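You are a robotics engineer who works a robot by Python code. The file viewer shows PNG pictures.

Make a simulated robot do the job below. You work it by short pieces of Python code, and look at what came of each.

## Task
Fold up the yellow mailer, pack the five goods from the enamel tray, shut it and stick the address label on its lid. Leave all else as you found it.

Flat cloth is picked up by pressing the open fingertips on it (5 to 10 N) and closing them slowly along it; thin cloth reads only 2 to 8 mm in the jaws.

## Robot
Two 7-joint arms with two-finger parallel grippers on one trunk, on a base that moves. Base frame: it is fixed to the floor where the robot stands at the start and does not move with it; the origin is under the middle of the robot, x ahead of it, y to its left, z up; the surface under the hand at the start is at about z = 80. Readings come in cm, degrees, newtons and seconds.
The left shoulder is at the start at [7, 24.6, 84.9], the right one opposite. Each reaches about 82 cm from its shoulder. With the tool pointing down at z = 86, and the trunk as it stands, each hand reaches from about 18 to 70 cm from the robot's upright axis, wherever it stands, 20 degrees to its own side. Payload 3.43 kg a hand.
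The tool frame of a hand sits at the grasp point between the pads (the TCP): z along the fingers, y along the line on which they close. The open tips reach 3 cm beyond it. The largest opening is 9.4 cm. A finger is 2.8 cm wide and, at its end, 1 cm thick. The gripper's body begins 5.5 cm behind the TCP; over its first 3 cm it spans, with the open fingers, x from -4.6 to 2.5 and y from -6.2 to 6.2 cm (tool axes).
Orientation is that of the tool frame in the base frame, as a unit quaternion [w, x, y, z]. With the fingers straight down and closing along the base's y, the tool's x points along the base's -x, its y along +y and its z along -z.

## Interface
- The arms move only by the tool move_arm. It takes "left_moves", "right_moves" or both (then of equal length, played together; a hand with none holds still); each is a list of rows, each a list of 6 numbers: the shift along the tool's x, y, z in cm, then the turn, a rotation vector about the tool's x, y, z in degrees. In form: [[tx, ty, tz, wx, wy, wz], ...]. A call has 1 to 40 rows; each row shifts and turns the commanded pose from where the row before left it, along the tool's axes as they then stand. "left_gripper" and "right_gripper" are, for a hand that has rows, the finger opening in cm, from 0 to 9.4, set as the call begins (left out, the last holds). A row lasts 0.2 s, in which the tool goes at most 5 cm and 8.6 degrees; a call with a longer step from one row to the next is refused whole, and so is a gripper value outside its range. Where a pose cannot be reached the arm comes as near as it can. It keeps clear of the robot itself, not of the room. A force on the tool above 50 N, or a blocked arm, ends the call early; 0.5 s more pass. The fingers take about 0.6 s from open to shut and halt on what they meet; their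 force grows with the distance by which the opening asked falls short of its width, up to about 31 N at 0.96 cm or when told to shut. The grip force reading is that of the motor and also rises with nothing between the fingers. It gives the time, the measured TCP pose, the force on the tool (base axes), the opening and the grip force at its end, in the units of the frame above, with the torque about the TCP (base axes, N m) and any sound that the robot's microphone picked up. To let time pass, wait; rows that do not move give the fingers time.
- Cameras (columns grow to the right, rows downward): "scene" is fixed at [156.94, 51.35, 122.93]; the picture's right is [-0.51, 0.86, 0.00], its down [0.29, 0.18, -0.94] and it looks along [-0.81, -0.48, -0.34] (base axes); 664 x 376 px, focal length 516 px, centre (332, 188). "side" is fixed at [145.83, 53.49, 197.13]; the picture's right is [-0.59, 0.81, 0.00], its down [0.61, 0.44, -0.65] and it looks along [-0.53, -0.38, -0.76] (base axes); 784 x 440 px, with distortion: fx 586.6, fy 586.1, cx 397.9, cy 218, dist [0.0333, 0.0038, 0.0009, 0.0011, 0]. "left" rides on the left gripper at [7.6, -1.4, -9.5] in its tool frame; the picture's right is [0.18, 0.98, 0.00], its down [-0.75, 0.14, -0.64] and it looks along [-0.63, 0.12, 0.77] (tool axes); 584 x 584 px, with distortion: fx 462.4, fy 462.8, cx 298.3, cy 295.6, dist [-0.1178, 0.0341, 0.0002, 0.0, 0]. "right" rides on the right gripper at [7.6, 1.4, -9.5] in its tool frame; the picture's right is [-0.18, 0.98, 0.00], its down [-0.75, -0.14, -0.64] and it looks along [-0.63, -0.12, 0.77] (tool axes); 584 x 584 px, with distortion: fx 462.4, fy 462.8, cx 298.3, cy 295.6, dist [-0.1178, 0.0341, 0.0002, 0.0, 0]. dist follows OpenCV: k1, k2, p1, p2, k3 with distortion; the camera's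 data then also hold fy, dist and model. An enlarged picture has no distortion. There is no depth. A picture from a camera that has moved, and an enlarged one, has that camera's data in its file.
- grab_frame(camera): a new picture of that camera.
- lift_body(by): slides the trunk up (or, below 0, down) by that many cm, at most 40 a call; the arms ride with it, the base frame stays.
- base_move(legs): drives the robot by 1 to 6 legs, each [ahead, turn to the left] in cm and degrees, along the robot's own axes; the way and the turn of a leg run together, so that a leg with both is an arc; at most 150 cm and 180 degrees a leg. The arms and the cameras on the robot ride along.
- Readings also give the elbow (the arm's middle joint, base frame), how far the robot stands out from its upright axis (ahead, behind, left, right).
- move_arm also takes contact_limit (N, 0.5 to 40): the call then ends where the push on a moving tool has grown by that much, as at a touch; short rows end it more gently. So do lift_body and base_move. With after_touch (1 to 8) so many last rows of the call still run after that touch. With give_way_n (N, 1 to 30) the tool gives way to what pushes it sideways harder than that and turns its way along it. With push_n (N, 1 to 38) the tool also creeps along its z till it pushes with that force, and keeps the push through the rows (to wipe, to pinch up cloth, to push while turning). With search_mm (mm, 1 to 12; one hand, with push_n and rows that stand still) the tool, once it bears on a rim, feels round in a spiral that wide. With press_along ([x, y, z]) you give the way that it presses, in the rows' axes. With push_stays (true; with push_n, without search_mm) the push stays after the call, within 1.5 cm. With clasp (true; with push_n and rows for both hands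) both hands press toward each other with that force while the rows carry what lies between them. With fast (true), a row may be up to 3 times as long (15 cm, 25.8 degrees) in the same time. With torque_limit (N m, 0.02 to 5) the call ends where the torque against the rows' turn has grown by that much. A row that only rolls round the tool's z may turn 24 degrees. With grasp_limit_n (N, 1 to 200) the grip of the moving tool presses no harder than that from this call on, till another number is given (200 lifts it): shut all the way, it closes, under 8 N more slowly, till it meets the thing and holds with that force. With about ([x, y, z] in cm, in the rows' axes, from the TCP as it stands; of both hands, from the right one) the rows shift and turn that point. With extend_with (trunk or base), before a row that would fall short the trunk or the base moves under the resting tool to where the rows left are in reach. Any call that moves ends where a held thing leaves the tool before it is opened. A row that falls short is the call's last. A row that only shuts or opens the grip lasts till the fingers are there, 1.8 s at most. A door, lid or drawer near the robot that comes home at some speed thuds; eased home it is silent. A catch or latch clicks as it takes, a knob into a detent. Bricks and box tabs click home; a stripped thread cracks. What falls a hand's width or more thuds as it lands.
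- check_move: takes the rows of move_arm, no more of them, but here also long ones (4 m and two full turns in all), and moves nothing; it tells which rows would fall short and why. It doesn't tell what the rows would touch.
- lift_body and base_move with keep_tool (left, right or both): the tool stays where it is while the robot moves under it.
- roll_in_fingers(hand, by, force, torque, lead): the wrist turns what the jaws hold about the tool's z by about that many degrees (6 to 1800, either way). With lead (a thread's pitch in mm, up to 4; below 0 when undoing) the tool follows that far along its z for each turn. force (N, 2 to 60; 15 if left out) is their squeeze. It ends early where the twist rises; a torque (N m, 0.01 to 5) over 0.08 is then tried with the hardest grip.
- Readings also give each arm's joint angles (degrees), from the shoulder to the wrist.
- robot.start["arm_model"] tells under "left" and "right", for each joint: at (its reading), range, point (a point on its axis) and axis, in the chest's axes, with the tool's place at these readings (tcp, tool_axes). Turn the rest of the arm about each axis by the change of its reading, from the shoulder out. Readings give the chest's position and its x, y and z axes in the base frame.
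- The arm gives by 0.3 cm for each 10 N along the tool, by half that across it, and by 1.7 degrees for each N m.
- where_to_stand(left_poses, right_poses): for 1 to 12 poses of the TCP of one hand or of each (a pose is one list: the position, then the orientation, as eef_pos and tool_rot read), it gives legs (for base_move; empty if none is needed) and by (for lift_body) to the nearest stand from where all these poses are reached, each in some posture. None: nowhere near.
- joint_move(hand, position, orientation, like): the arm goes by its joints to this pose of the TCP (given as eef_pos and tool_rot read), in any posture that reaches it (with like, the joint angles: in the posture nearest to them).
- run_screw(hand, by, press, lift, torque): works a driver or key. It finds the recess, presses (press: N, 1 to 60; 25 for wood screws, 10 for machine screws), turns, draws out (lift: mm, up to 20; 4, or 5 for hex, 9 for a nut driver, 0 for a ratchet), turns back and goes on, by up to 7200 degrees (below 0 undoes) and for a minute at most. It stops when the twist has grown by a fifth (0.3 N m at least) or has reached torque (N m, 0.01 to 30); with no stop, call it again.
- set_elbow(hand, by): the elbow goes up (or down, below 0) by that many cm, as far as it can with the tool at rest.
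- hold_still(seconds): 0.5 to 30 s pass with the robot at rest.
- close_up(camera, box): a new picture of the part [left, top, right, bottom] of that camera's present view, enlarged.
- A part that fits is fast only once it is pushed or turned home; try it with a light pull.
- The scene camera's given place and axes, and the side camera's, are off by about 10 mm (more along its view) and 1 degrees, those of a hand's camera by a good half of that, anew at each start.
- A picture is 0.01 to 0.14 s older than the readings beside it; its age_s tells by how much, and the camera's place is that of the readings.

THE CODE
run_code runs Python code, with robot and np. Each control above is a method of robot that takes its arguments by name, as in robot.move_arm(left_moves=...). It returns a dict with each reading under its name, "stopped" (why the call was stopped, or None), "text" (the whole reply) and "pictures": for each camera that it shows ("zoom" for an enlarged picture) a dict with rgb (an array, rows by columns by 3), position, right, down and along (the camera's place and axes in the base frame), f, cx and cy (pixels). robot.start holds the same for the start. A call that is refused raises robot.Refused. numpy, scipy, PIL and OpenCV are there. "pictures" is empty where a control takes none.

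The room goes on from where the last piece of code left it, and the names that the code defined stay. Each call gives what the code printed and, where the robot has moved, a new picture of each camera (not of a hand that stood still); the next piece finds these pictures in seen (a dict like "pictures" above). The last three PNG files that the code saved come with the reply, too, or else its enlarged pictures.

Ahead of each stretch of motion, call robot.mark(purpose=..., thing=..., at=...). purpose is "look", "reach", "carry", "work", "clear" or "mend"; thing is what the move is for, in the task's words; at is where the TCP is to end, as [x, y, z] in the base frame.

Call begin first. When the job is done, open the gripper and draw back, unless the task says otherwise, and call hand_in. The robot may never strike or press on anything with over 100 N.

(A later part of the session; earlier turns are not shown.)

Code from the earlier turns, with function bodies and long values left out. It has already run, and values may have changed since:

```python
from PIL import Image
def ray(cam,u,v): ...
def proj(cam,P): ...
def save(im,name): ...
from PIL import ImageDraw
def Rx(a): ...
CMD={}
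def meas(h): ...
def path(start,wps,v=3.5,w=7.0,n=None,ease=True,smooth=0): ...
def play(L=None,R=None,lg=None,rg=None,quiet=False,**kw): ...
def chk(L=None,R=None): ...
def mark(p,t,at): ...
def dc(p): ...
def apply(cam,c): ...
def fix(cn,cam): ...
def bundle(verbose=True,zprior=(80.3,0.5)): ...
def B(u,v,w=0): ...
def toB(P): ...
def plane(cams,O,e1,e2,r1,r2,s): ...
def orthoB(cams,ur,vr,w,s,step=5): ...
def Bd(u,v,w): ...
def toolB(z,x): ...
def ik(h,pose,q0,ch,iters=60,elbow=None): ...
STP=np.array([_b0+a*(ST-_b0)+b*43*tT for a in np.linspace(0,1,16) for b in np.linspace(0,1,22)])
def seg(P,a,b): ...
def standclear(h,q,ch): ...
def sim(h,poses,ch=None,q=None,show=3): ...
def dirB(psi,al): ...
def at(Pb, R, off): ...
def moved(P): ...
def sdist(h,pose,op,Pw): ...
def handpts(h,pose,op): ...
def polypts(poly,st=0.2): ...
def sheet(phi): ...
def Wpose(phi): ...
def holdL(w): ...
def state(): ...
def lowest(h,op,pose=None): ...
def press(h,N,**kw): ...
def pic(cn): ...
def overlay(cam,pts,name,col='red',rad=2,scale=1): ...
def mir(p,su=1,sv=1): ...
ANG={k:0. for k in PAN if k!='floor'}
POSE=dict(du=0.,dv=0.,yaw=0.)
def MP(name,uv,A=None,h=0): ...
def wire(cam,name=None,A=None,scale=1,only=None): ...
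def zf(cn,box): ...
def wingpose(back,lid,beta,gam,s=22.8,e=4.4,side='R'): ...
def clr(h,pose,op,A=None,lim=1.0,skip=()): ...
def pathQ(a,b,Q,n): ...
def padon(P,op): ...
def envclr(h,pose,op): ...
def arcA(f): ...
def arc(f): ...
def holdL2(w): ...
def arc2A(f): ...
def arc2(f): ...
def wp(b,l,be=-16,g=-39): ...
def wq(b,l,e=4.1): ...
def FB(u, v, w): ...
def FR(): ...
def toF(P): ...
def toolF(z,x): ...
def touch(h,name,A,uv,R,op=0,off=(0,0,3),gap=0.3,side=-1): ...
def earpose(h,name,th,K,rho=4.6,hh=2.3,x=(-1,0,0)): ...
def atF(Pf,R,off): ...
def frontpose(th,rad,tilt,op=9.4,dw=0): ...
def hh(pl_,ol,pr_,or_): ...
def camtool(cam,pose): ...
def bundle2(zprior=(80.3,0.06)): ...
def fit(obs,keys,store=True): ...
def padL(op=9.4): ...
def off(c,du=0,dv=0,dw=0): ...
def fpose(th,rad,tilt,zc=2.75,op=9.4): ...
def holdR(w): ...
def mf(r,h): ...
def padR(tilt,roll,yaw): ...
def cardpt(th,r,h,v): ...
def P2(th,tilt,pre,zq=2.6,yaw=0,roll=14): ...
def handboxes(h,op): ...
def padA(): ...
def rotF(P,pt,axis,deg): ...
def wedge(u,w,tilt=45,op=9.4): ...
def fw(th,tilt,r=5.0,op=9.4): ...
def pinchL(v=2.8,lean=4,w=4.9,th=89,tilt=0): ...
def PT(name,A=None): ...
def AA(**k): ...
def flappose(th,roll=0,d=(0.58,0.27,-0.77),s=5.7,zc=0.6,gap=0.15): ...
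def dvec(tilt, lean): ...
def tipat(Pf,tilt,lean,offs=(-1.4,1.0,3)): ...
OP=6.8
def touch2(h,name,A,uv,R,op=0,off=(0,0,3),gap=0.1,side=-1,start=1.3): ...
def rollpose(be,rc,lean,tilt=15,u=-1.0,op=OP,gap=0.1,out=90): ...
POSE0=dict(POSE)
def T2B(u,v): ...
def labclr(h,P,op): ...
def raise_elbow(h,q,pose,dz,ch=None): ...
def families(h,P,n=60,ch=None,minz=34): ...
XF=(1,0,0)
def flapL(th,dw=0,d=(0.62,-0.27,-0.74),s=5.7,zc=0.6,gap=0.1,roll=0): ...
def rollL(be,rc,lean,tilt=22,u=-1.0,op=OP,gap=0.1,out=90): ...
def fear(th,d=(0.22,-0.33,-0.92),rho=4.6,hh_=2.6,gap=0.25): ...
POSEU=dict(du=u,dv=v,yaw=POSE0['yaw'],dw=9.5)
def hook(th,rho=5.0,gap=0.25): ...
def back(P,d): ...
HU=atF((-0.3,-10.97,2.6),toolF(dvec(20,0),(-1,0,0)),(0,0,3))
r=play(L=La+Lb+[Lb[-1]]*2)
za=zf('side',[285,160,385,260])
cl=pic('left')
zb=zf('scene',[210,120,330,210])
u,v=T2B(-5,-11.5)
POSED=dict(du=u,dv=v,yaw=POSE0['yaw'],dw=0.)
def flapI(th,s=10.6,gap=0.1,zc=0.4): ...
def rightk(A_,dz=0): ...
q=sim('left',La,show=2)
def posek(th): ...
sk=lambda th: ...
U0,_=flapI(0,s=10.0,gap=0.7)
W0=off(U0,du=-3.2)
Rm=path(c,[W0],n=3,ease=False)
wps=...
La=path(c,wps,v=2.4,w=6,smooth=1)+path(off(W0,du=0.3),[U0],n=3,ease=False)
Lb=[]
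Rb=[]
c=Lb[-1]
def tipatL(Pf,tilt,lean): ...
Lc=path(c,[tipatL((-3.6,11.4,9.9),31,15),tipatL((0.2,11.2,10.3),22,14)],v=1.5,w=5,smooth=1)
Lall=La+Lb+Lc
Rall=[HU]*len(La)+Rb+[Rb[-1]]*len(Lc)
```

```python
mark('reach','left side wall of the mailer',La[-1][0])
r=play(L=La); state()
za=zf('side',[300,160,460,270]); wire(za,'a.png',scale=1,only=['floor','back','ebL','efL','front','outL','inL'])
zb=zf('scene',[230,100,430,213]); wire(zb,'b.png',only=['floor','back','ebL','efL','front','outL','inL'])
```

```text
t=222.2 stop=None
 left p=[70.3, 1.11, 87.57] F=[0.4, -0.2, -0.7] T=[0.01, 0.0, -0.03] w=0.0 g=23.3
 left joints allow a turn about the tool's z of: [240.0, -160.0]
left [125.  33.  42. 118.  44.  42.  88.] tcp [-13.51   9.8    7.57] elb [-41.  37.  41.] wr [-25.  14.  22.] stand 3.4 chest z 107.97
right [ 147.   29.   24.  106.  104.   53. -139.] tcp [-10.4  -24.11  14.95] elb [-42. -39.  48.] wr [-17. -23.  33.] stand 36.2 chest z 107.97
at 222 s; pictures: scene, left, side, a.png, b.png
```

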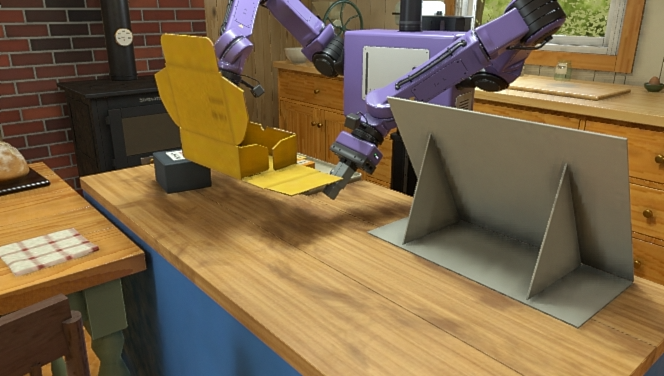

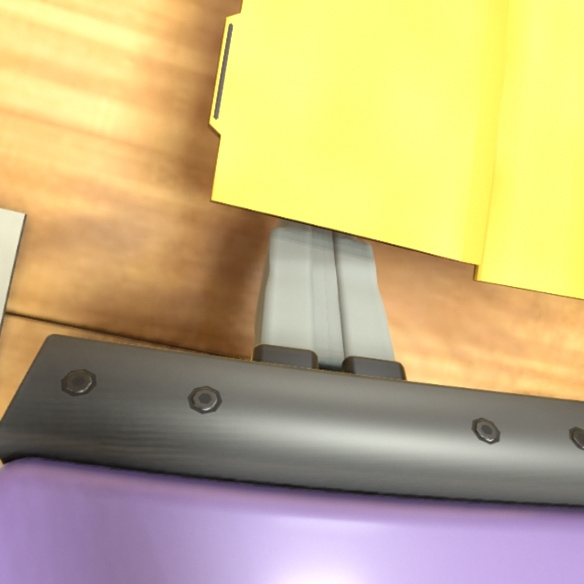

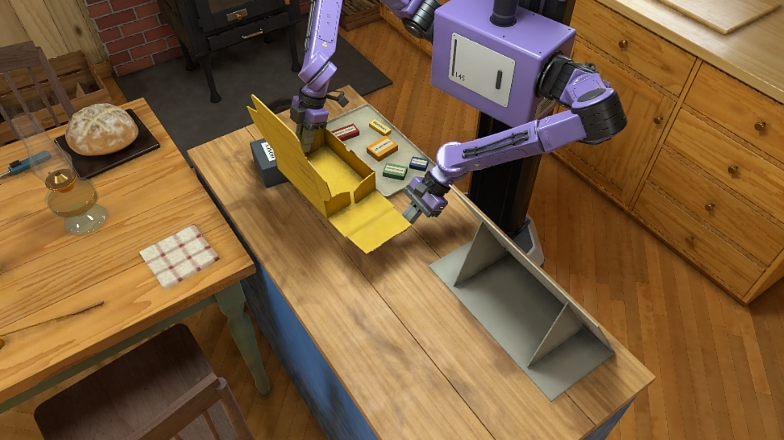

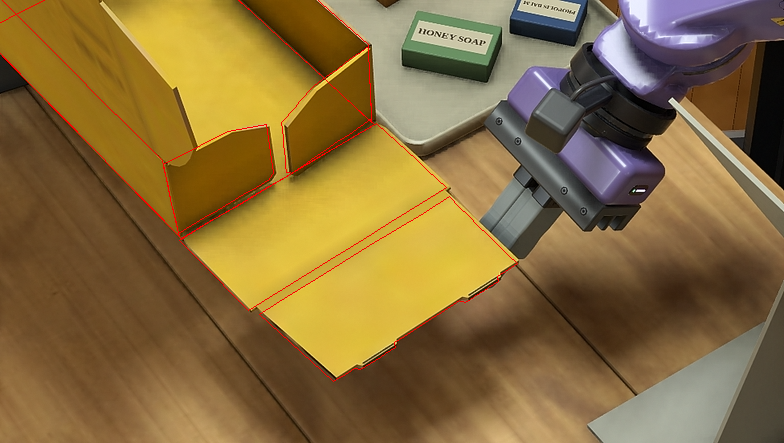

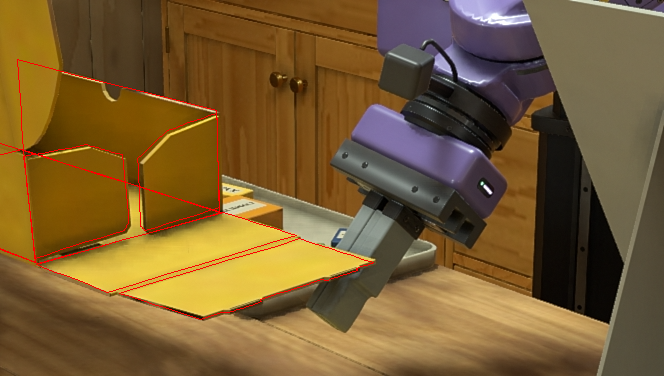

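```python
ZG=zf('side',[325,105,445,190]); ZG1=zf('side',[325,112,395,152]); ZG2=zf('side',[362,135,435,185])
mark('work','left side wall of the mailer',Lc[-1][0])
r=play(L=Lb+Lc+[Lc[-1]]*2,R=Rb); print(mf(r,'left'),mf(r,'right'))
POSE.update(POSED);ANG.update(outL=89,spL=4,inL=4);state()
za=zf('side',[285,140,405,260]); wire(za,'a.png',scale=1,only=['floor','back','front','outL','inL'])
cl=pic('left'); wire(cl,'l.png',only=['floor','back','front','outL','spL','inL'])
```

```text
! right off by [ 0.06 -0.18  0.28] 2.3 deg
t=226.7 stop=None
 left p=[74.64, -6.46, 92.27] F=[-3.7, 10.1, 1.4] T=[0.21, 0.09, -0.11] w=0.0 g=23.7
 right p=[69.61, -30.15, 85.5] F=[4.3, -8.9, 7.1] T=[0.0, 0.2, -1.05] w=1.69 g=30.9
 left joints allow a turn about the tool's z of: [210.0, -140.0] | right joints allow a turn about the tool's z of: [330.0, -50.0]
[-5.88  7.86  1.29] [ 5.75 -8.04  6.33]
left [118.  21.  55.  88.  99.  52.  36.] tcp [-8.1   2.95 12.27] elb [-37.  31.  40.] wr [-15.   8.  29.] stand 4.6 chest z 108.05
right [ 134.   20.   23.  103.   98.   40. -121.] tcp [ -9.58 -21.22   5.5 ] elb [-37. -35.  45.] wr [-16. -20.  23.] stand 35.2 chest z 108.05
at 227 s; pictures: scene, right, left, side, a.png, l.png
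```

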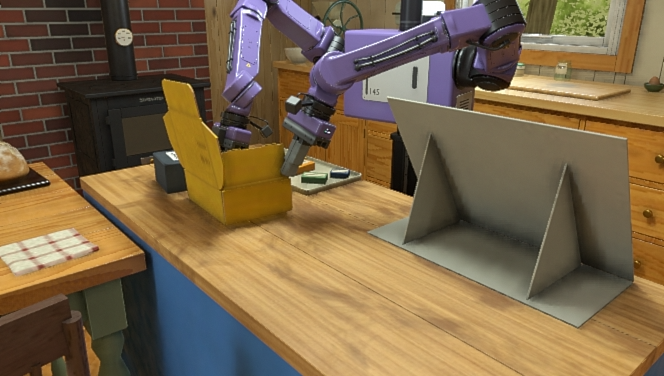

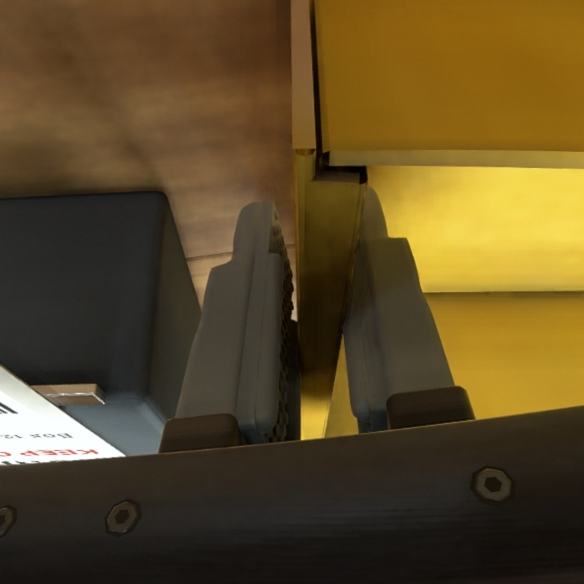

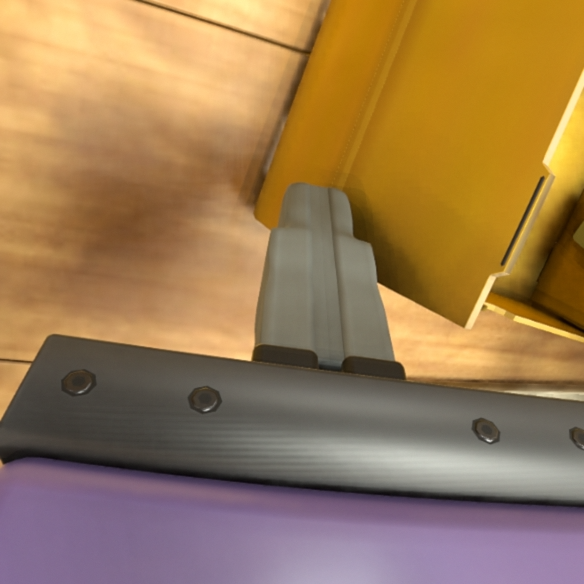

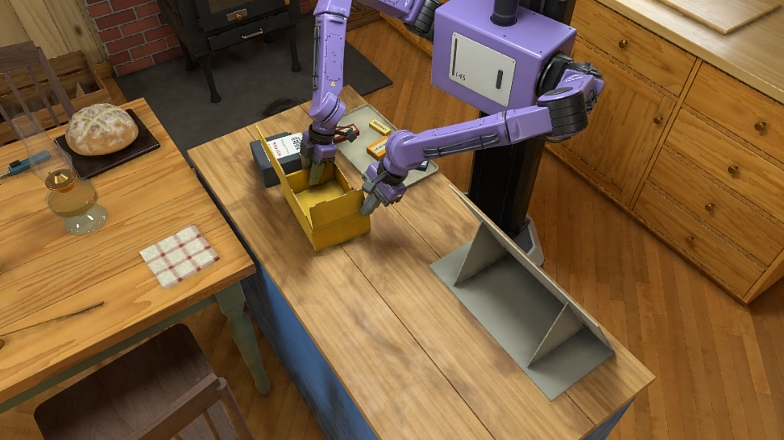

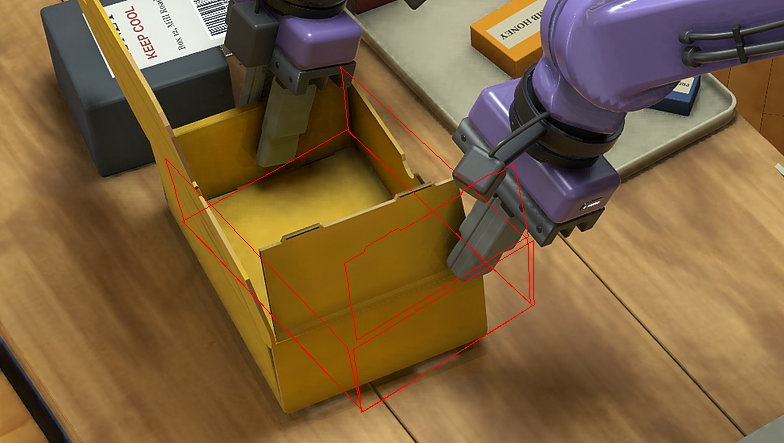

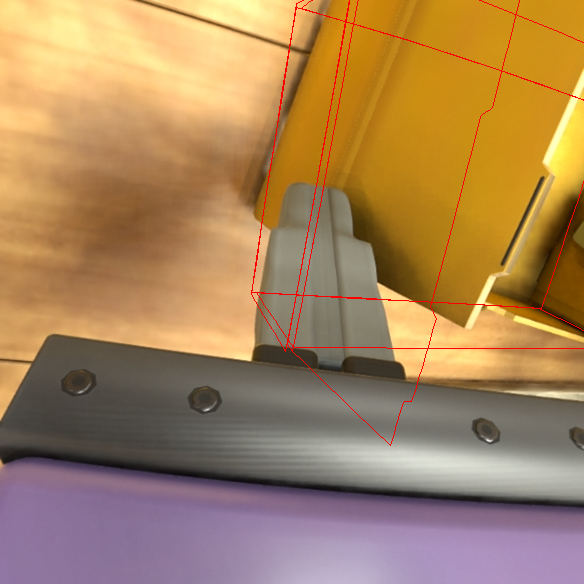

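```python
za=zf('side',[285,150,395,260]); save(za['rgb'],'a.png')
zb=zf('scene',[180,120,320,235]); save(zb['rgb'],'b.png')
zl=zf('left',[230,130,530,430]); save(zl['rgb'],'c.png')
```

```text
at 227 s; pictures: a.png, b.png, c.png
```

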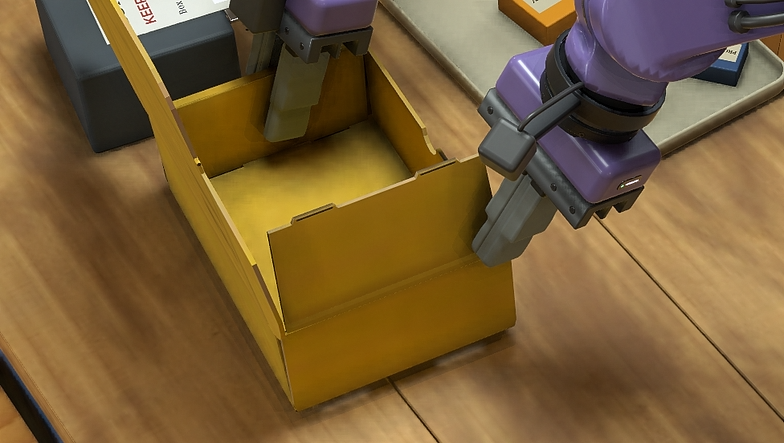

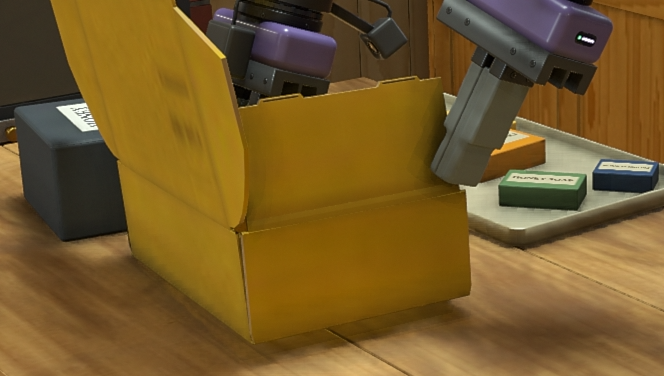

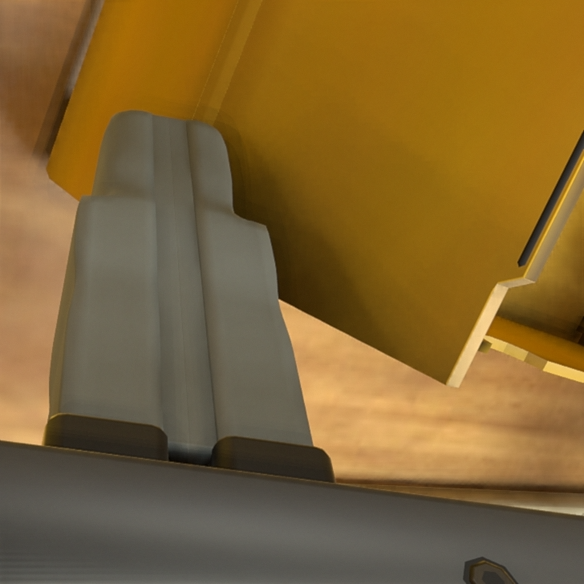

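```python
POSE.update(roll=-3.0,piv=-11.4)
obs=[(za,'outL',(7.45,11.25),(298,409),-0.15),(za,'outL',(-7.45,11.25),(515,324),-0.15),(za,'inL',(6.8,25.55),(269,234)),(za,'outL',(7.45,18.2),(285,335),-0.15),(za,'back',(7.3,-11),(165,178),-0.15),(za,'floor',(-7.15,-10.47),(371,118)),
(zb,'outL',(7.45,11.25),(253,343),-0.15),(zb,'outL',(-7.45,11.25),(470,292),-0.15),(zb,'inL',(-6.8,25.55),(441,78)),(zb,'back',(7.3,-11),(133,255),-0.15),(zl,'inL',(-6.8,25.55),(452,387))]
o=fit(obs,['du','dv','yaw','roll','outL','inL'],store=False)
POSE.pop('roll');POSE.pop('piv')
At=AA(piv=-11.4,**{k:float(v) for k,v in o.items()})
wire(za,'a.png',A=At,only=['floor','back','front','outL','inL']);wire(zl,'c.png',A=At,only=['floor','front','outL','spL','inL'])
m=meas('left');Rp,t=PT('inL',At)
for nm,pt in[('tip front',(1.4,1,3)),('tip rear',(-1.4,1,3)),('step front',(1.4,1.5,0.5)),('step rear',(-1.4,1.5,0.5))]:
    print(nm,(toB(m[0]+m[1]@np.array(pt))-t)@Rp)
print(POSED)
```

```text
{'du': -5.12, 'dv': -11.29, 'yaw': -17.75, 'roll': -2.94, 'outL': 88.65, 'inL': 5.19} res [-1.  1.  0. -3.  0.  1. -2.  1.  5.  7.  1. -4.  0.  1. -0.  1.  1. -1. -1. -3.  0.  0.]
tip front [-4.53 20.12 -0.89]
tip rear [-7.04 19.29  0.04]
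step front [-5.45 22.47 -1.27]
step rear [-7.96 21.64 -0.34]
{'du': np.float64(-7.17441528746856), 'dv': np.float64(-10.284831806254171), 'yaw': -6.17, 'dw': 0.0}
at 227 s; pictures: a.png, c.png
```

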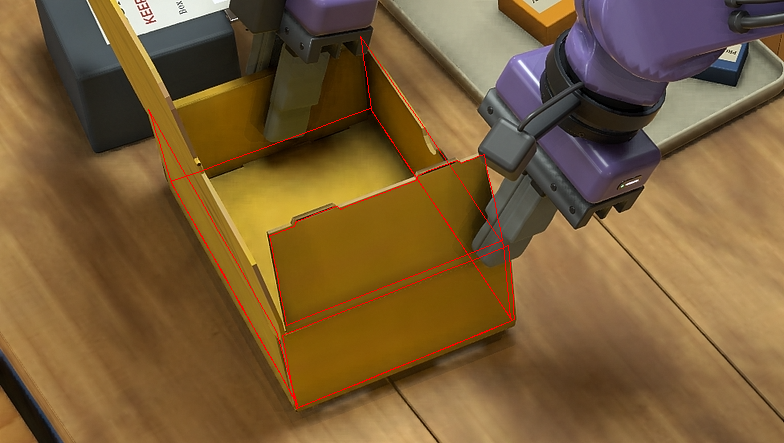

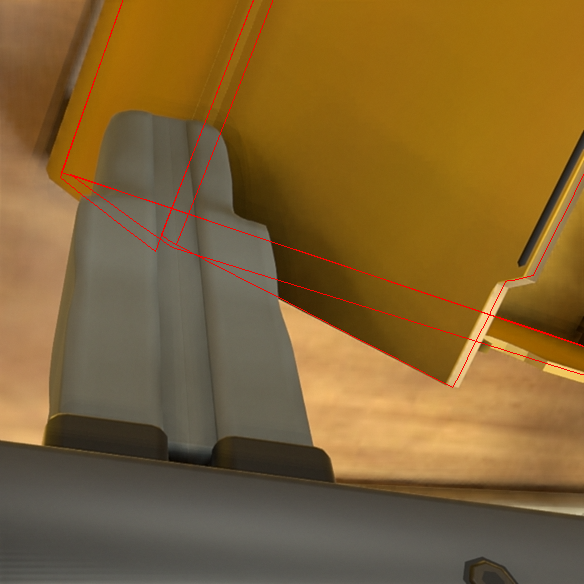

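```python
E1=off(CMD['left'],dv=1.5,dw=0.3)
mark('mend','left side wall of the mailer',E1[0])
r=play(L=path(CMD['left'],[E1],n=4,ease=False)+[E1]*3); print(mf(r,'left'),mf(r,'right'),r['right_gripper_width'],r['right_wrist_torque'])
za=zf('side',[285,150,395,260]); wire(za,'a.png',A=AA(outL=82),only=['floor','back','front','outL','inL'])
cl=pic('left'); wire(cl,'l.png',A=AA(outL=82),only=['floor','back','front','outL','spL','inL'])
```

```text
t=228.1 stop=None
 left p=[74.88, -5.25, 92.55] F=[-0.7, -0.2, -0.1] T=[0.02, 0.0, -0.02] w=0.0 g=23.6
 left joints allow a turn about the tool's z of: [200.0, -140.0]
[-0.62  0.79  0.03] [ 1.44 -0.55  6.06] 1.31 [0.03, 0.14, -0.09]
at 228 s; pictures: scene, right, left, side, a.png, l.png
```

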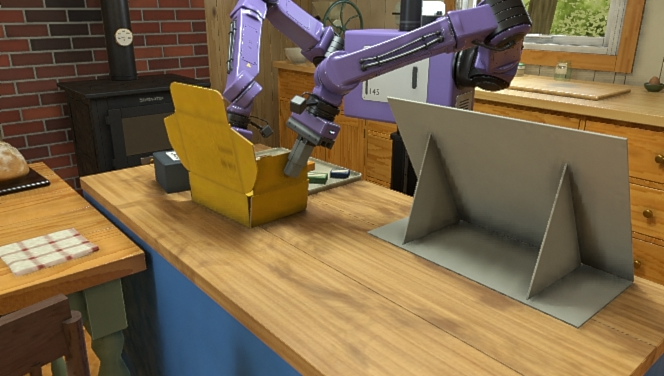

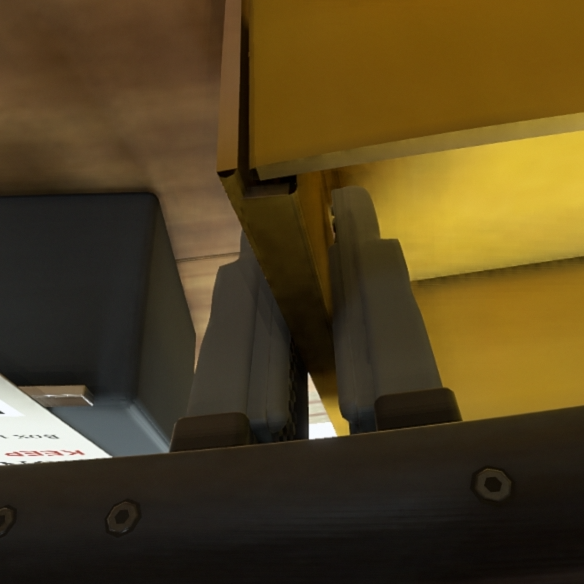

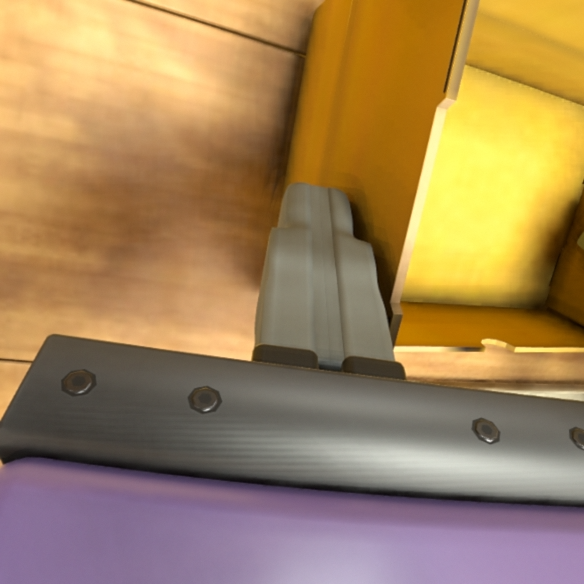

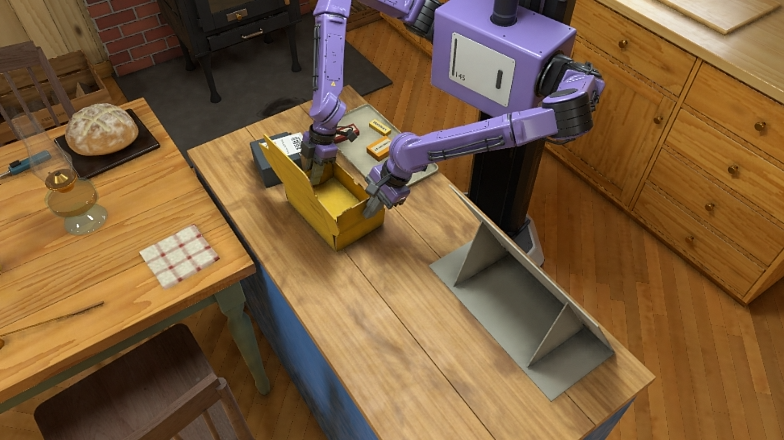

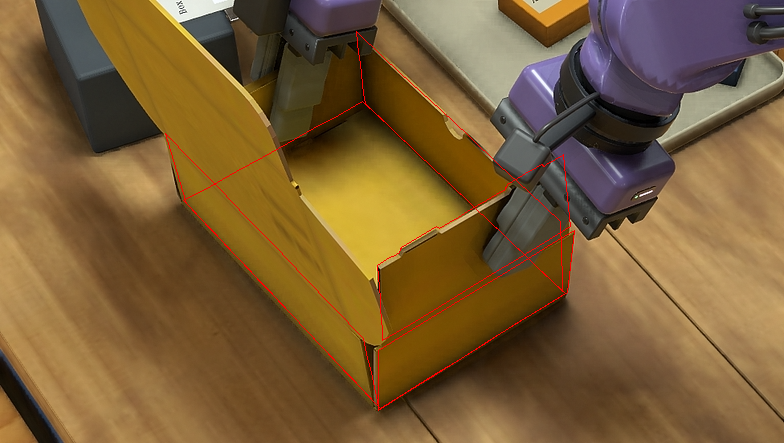

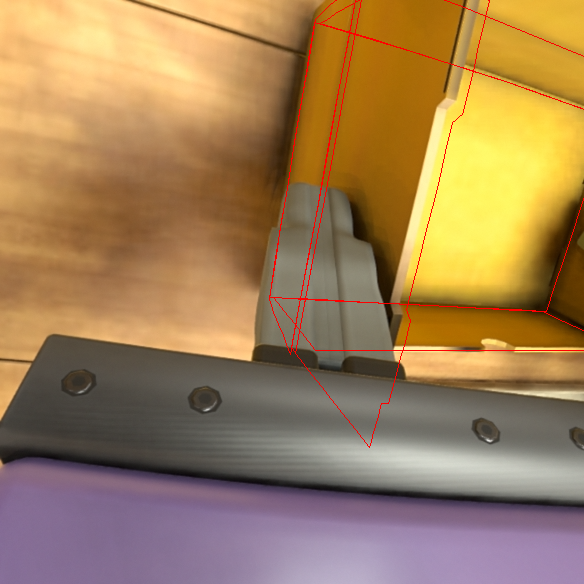

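```python
def drawbox(cam,pose,lo,hi,name):
    im=Image.fromarray(cam['rgb']);d=ImageDraw.Draw(im)
    for bl,bh in zip(lo,hi):
        C=np.array([[x,y,z] for x in(bl[0],bh[0]) for y in(bl[1],bh[1]) for z in(bl[2],bh[2])]);uv=proj(cam,C@pose[1].T+pose[0])
        for i in range(8):
            for j in range(i):
                if bin(i^j).count('1')==1:d.line([tuple(uv[i]),tuple(uv[j])],fill=(255,0,0))
    im.save(name)
mr=meas('right');hb=handboxes('right',1.3)
z1=zf('side',[295,120,355,165]);drawbox(z1,mr,[hb['motor'][0],hb['body'][0]],[hb['motor'][1],hb['body'][1]],'a.png');save(z1['rgb'],'a0.png')
z2=zf('scene',[280,95,350,160]);drawbox(z2,meas('left'),[hb['motor'][0],hb['body'][0]],[hb['motor'][1],hb['body'][1]],'b.png')
```

```text
at 228 s; pictures: a.png, a0.png, b.png
```

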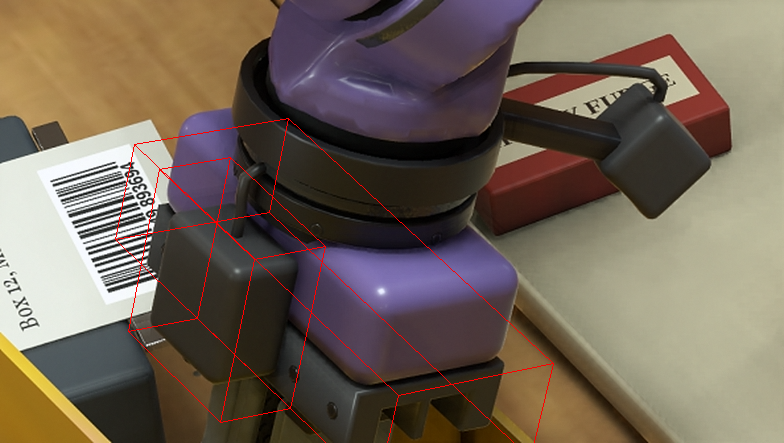

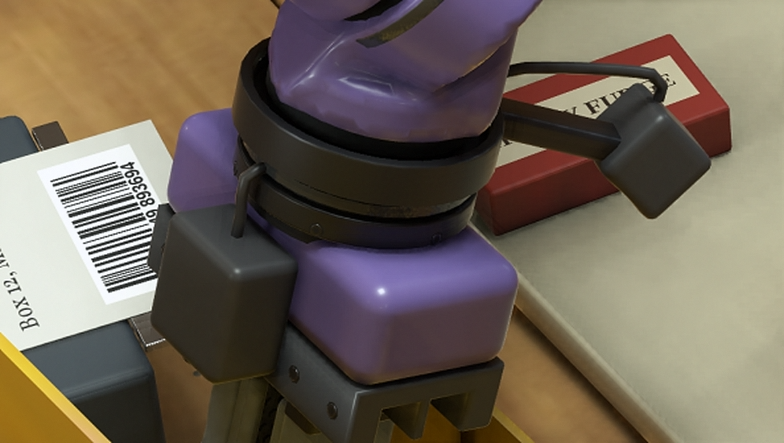

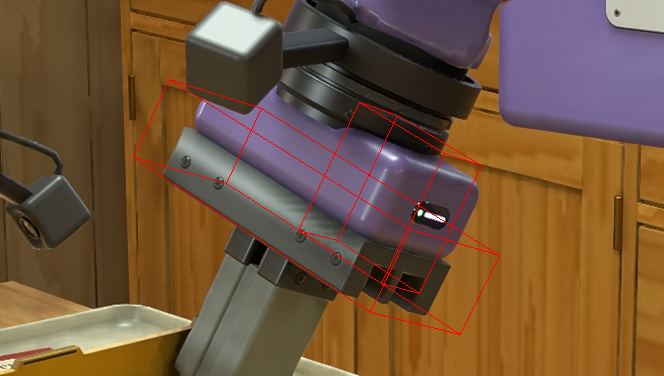

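```python
for px in [(213,383),(151,322),(237,272),(168,215),(272,374)]:
    o,d=ray(z1,*px);o=(o-mr[0])@mr[1];d=d@mr[1];print(px,o+d*(-4.6-o[0])/d[0],o+d*(-2.5-o[0])/d[0])
for px in [(358,397),(503,362),(490,428)]:
    o,d=ray(z1,*px);o=(o-mr[0])@mr[1];d=d@mr[1];print(px,o+d*(-2.5-o[0])/d[0],o+d*(2.5-o[0])/d[0])
for tau in(22,25,28,31):
    t=np.radians(tau);print(tau,'housing',8.5*np.cos(t)-1.1*np.sin(t),'motor',[round((3-z)*np.cos(t)-3.2*np.sin(t),2) for z in(-5.5,-6,-6.5)])
```

```text
(213, 383) [-4.6   1.49 -6.25] [-2.5  -1.04 -4.2 ]
(151, 322) [-4.6  -1.46 -6.26] [-2.5  -4.06 -4.22]
(237, 272) [-4.6   1.53 -9.68] [-2.5  -1.   -7.73]
(168, 215) [-4.6  -1.63 -9.46] [-2.5  -4.23 -7.49]
(272, 374) [-4.6   3.69 -7.95] [-2.5   1.22 -5.94]
(358, 397) [-2.5   4.72 -7.48] [ 2.5  -0.96 -2.8 ]
(503, 362) [ -2.5    9.7  -11.76] [ 2.5   4.32 -7.33]
(490, 428) [-2.5   9.81 -9.84] [ 2.5   4.43 -5.3 ]
22 housing 7.46899551106019 motor [np.float64(6.68), np.float64(7.15), np.float64(7.61)]
25 housing 7.238736101896754 motor [np.float64(6.35), np.float64(6.8), np.float64(7.26)]
28 housing 6.988635820236399 motor [np.float64(6.0), np.float64(6.44), np.float64(6.89)]
31 housing 6.719380173566895 motor [np.float64(5.64), np.float64(6.07), np.float64(6.49)]
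at 228 s; pictures: none, as the robot has not moved
```

```python
_hb=handboxes
def handboxes(h,op):
    b=_hb(h,op);b['motor']=([-4.65,-1.6,-9.8],[-2.5,1.6,-6.2]);b['body']=([-2.5,-5.0-max(0,op-5)*0.3,-8.5],[2.5,5.0+max(0,op-5)*0.3,-5.5]);return b
TL=30
E2=tipatL((4.0,12.45,11.0),TL,13)
S2=path(CMD['left'],[E2],v=1.3,w=4)
for P in S2:print(toF(P[0]),clr('left',P,0,AA(outL=82),lim=1.5))
print('pusher after opening',toF(E2[0]+E2[1]@np.array([0,OP/2+1,3])))
RS=[(40,4.6,12),(52,4.7,10),(64,4.8,8),(77,4.85,6),(90,4.9,5),(103,5.05,4),(116,5.25,2),(128,5.5,1),(139,5.75,0),(146,5.9,0)]
RP=[rollL(*a,tilt=TL,u=3.2) for a in RS]
RL=toolF(dvec(TL,0),XF);QL=atF((-5.2,10.7,7.45),RL,(-4.6,0,-6.25))
for a,P in zip(RS+[(152,0,0)],RP+[QL]):
    print(a,toF(P[0]),'outer',toF(P[0]+P[1]@np.array([-1.4,-OP/2,3])),clr('left',P,OP,AA(outL=90,spL=a[0]/2,inL=a[0]/2),lim=1.5))
sim('left',S2+RP+[QL],show=2);
```

```text
[-1.61 14.2  12.56] {'inL': ('fp0', 0.15)}
[-0.44 14.09 12.58] {'inL': ('fp0', 0.02)}
[ 0.73 13.97 12.6 ] {'inL': ('fp2', -0.07)}
[ 1.32 13.92 12.61] {'inL': ('fp2', -0.13)}
pusher after opening [ 2.78  8.99 11.22]
(40, 4.6, 12) [ 1.73 13.07 13.34] outer [ 1.98 15.59  9.32] {'inL': ('fp0', 0.11)}
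(52, 4.7, 10) [ 1.72 12.15 13.05] outer [ 1.98 14.82  9.14] {'inL': ('fp0', 0.11)}
(64, 4.8, 8) [ 1.71 11.2  12.4 ] outer [ 1.98 14.03  8.6 ] {'inL': ('fp0', 0.1)}
(77, 4.85, 6) [ 1.71 10.48 11.59] outer [ 1.99 13.46  7.9 ] {'inL': ('fp0', 0.1)}
(90, 4.9, 5) [ 1.71 10.03 10.53] outer [ 1.99 13.08  6.91] {'inL': ('fp0', 0.11)}
(103, 5.05, 4) [1.7  9.72 9.49] outer [ 1.99 12.85  5.93] {'inL': ('fp0', 0.1)}
(116, 5.25, 2) [1.7  9.59 8.38] outer [ 1.99 12.86  4.95] {'inL': ('fp0', 0.11)}
(128, 5.5, 1) [1.7  9.73 7.23] outer [ 1.99 13.06  3.86] {'inL': ('fp0', 0.11)}
(139, 5.75, 0) [ 1.7  10.12  6.15] outer [ 1.99 13.52  2.86] {'inL': ('fp0', 0.11)}
(146, 5.9, 0) [ 1.7  10.57  5.44] outer [ 1.99 13.97  2.15] {'outL': ('motor', 1.39), 'spL': ('motor', 1.2), 'inL': ('fp0', 0.11)}
(152, 0, 0) [ 1.91 10.7   4.34] outer [ 2.2  14.1   1.04] {'floor': ('fp0', 0.9), 'efL': ('motor', 0.72), 'outL': ('motor', 0.28), 'spL': ('motor', 0.13), 'inL': ('fp0', 0.13)}
1 [118.  21.  54.  86.  97.  48.  39.] err 0.00 stand 3.6 elb [-37.  31.  40.] wr [-14.   9.  29.] d 49.6
3 [117.  20.  54.  85.  94.  45.  43.] err 0.01 stand 3.5 elb [-36.  30.  39.] wr [-13.   9.  29.] d 50.3
5 [118.  15.  53.  82.  93.  47.  44.] err 0.00 stand 5.7 elb [-36.  28.  40.] wr [-13.   6.  29.] d 51.1
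7 [118.   9.  51.  80.  90.  48.  47.] err 0.00 stand 7.4 elb [-35.  25.  40.] wr [-14.   3.  28.] d 51.6
9 [117.   6.  49.  79.  88.  48.  50.] err 0.02 stand 7.8 elb [-35.  24.  39.] wr [-14.   2.  26.] d 52.0
11 [115.   3.  47.  78.  86.  48.  52.] err 0.02 stand 8.1 elb [-35.  22.  39.] wr [-14.   1.  24.] d 52.4
13 [114.   2.  45.  78.  84.  47.  54.] err 0.01 stand 7.5 elb [-34.  22.  38.] wr [-14.   1.  22.] d 52.5
14 [113.   2.  44.  77.  84.  46.  54.] err 0.02 stand 7.2 elb [-34.  22.  37.] wr [-14.   1.  21.] d 52.7
at 228 s; pictures: none, as the robot has not moved
```

```python
mark('work','left inner panel of the mailer',QL[0])
r=play(L=S2); print(mf(r,'left'),r['right_gripper_width'],r['right_wrist_torque'])
if np.linalg.norm(mf(r,'left'))<3.5 and r['right_gripper_width']<1.4:
    Ll=path(CMD['left'],[RP[0]],n=3,ease=False)+RP[1:9]
    r=play(L=Ll+[Ll[-1]],lg=OP,contact_limit=12); print(mf(r,'left'),mf(r,'right'),r['right_gripper_width'],r['right_wrist_torque'])
A_=AA(outL=90,spL=75,inL=64)
za=zf('side',[285,150,395,260]); wire(za,'a.png',A=A_,only=['floor','back','front','outL','inL'])
cl=pic('left'); wire(cl,'l.png',A=A_,only=['floor','back','front','outL','spL','inL'])
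```

```text
t=230.1 stop=None
 left p=[78.32, -6.53, 92.7] F=[-0.3, 0.6, 1.0] T=[0.0, 0.02, 0.01] w=0.0 g=23.4
 left joints allow a turn about the tool's z of: [210.0, -130.0]
[-0.44  0.5   1.  ] 1.32 [0.07, 0.51, -0.01]
t=234.7 stop=None
 left p=[77.86, -10.57, 86.2] F=[-0.3, -0.9, 1.8] T=[-0.1, 0.07, 0.02] w=6.83 g=0.3
 left joints allow a turn about the tool's z of: [220.0, -120.0]
[-0.06 -0.95  1.8 ] [ 1.12 -0.74  6.5 ] 1.32 [0.1, 0.42, -0.02]
at 235 s; pictures: scene, left, side, a.png, l.png
```

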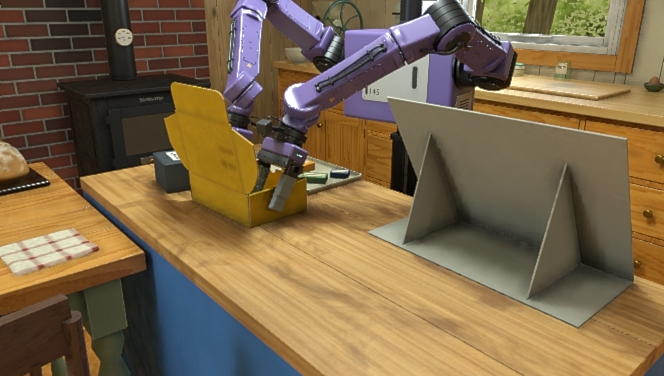

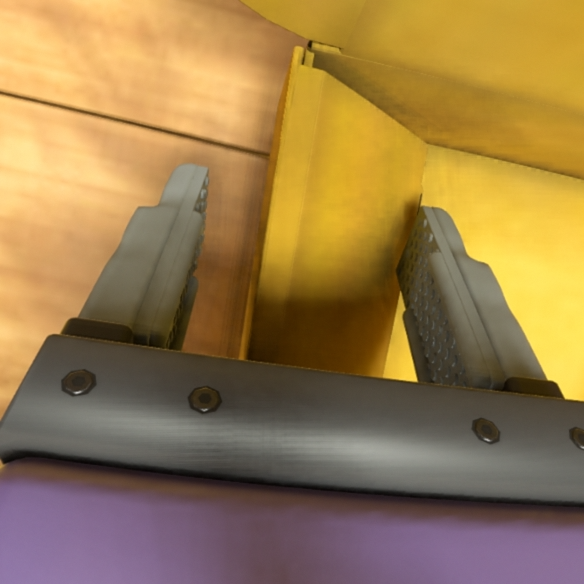

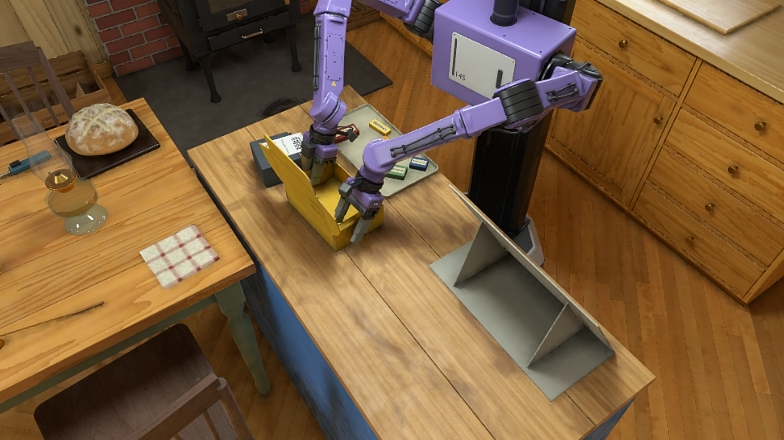

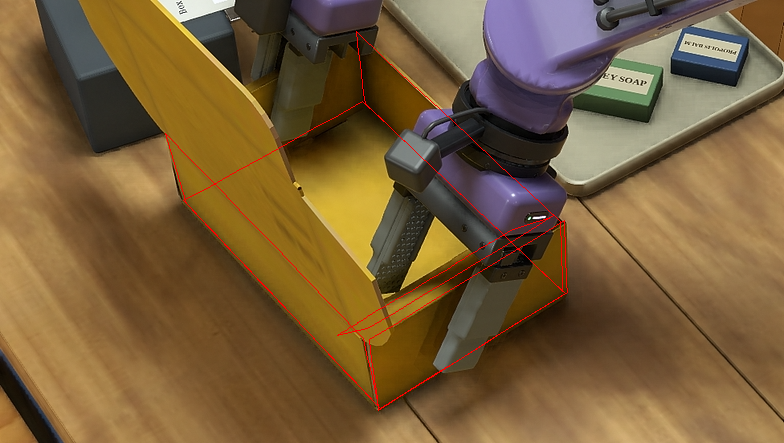

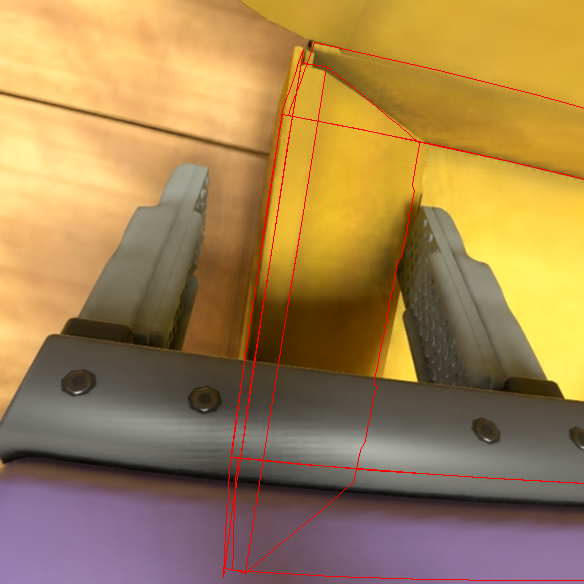

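```python
mark('work','tabs of the left side wall',QL[0])
r=play(L=[RP[9]]+path(RP[9],[QL],n=2,ease=False)+[QL]); print(mf(r,'left'))
QL2=off(QL,dv=0.22,dw=0.05)
if mf(r,'left')[2]<6:
    r=play(L=[QL,QL2,QL2,QL2,QL2],lg=0); print(mf(r,'left'),mf(r,'right'))
zl=zf('left',[200,20,500,380]); save(zl['rgb'],'l.png')
```

```text
t=235.7 stop=None
 left p=[77.96, -9.87, 84.27] F=[-1.8, -1.1, 2.5] T=[-0.03, 0.1, 0.03] w=6.83 g=0.6
 left joints allow a turn about the tool's z of: [220.0, -120.0]
[-1.46 -1.52  2.5 ]
t=237.3 stop=None
 left p=[78.27, -9.49, 84.58] F=[-1.2, 0.9, 6.4] T=[-0.17, 0.54, 0.06] w=1.52 g=30.6
 left joints allow a turn about the tool's z of: [220.0, -120.0]
[-0.93  0.34  5.25] [0.55 0.48 4.65]
at 237 s; pictures: scene, left, side, l.png
```

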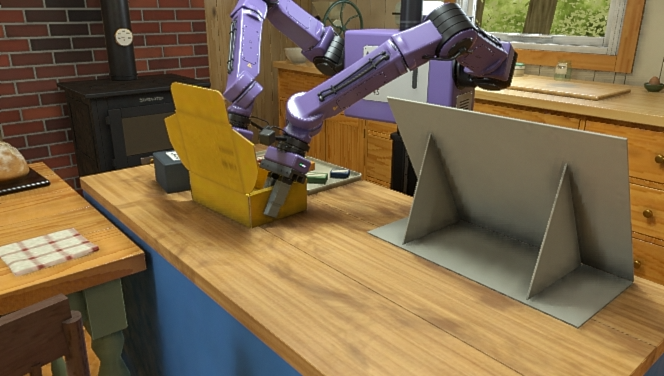

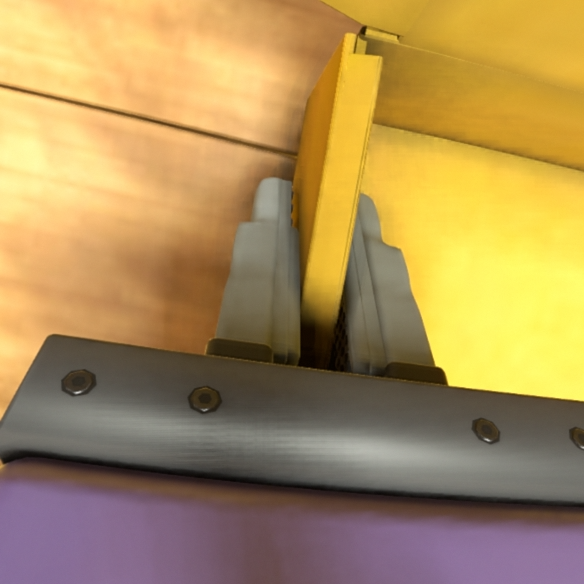

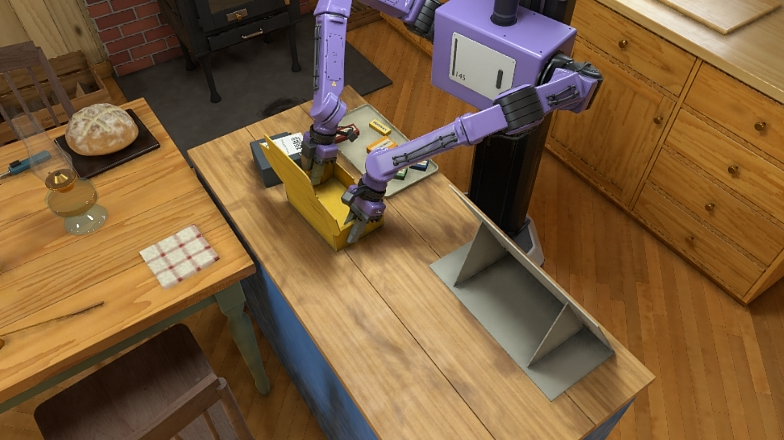

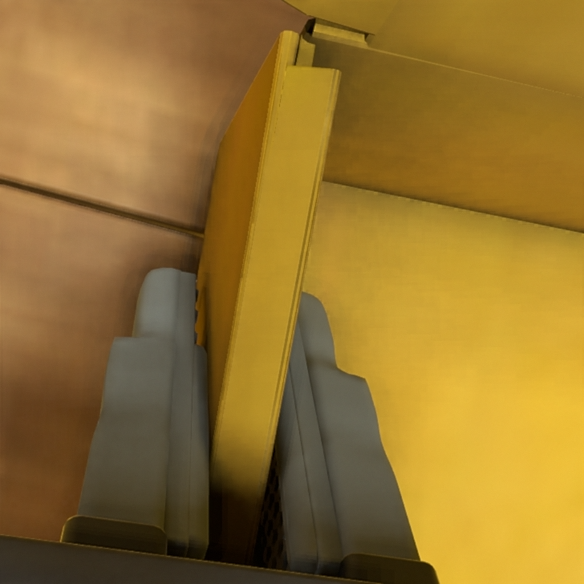

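```python
m=meas('left');print(toF(m[0]+m[1]@np.array([-1.4,0,3])))
RL2=toolF(dvec(25.5,0),XF);QL3=atF((2.0,10.92,1.0),RL2,(-1.4,0,3))
mark('work','tabs of the left side wall',QL3[0])
r=play(L=path(CMD['left'],[QL3],n=2,ease=False)+[QL3],lg=2.3); print(mf(r,'left'))
r=play(L=[QL3]*4,lg=0); print(mf(r,'left'),mf(r,'right'))
m=meas('left');print(toF(m[0]+m[1]@np.array([-1.4,0,3])))
```

```text
[ 2.21 11.    1.28]
t=238.3 stop=None
 left p=[78.34, -9.56, 84.27] F=[-0.8, 0.2, -0.3] T=[-0.02, -0.04, 0.0] w=2.26 g=0.1
 left joints allow a turn about the tool's z of: [210.0, -130.0]
[-0.82 -0.01 -0.3 ]
t=239.5 stop=None
 left p=[78.36, -9.52, 84.3] F=[1.4, 2.4, 0.0] T=[0.01, -0.09, 0.04] w=1.28 g=30.7
 left joints allow a turn about the tool's z of: [210.0, -130.0]
[0.31 1.64 0.12] [-0.01 -1.08  5.56]
[ 2.07 11.05  0.99]
at 240 s; pictures: scene, left, side
```

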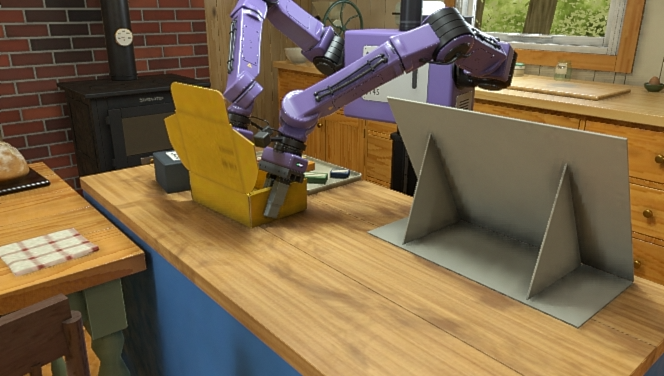

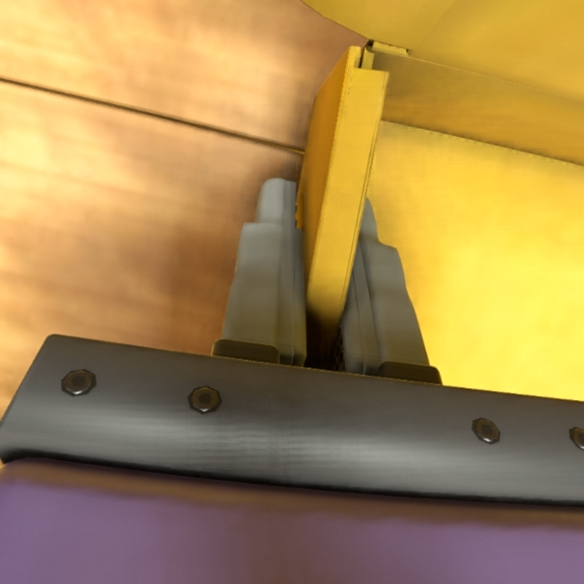

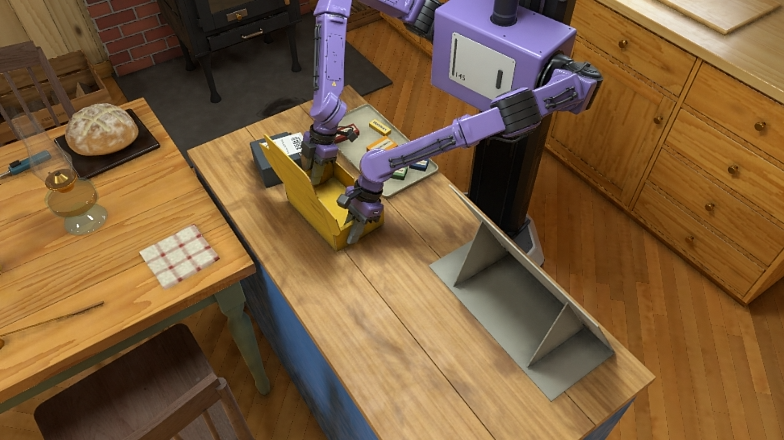

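```python
QL4=atF((2.0,10.97,1.0-1.5),toolF(dvec(29,0),XF),(-1.4,0,3))
mark('work','tabs of the left side wall',off(QL3,dw=-0.3)[0])
r=play(L=[QL3]+path(QL3,[QL4],n=7,ease=False)+[QL4]*2,lg=0,grasp_limit_n=9); print(mf(r,'left'),mf(r,'right'))
m=meas('left');print(toF(m[0]+m[1]@np.array([-1.4,0,3])),toF(m[0]+m[1]@np.array([-4.6,0,-6.25])))
```

```text
! left off by [ 0.12 -0.07  1.21] 1.2 deg
t=241.6 stop=None
 left p=[78.21, -9.59, 84.01] F=[9.2, 0.4, 23.0] T=[0.36, 1.06, 0.02] w=1.37 g=10.1
 left joints allow a turn about the tool's z of: [220.0, -120.0] | heard: click, click
[ 8.23  2.66 22.99] [ 1.89 -0.64  4.19]
[ 2.06 10.94  0.7 ] [-5.08 10.92  7.4 ]
at 242 s; pictures: scene, left, side
```

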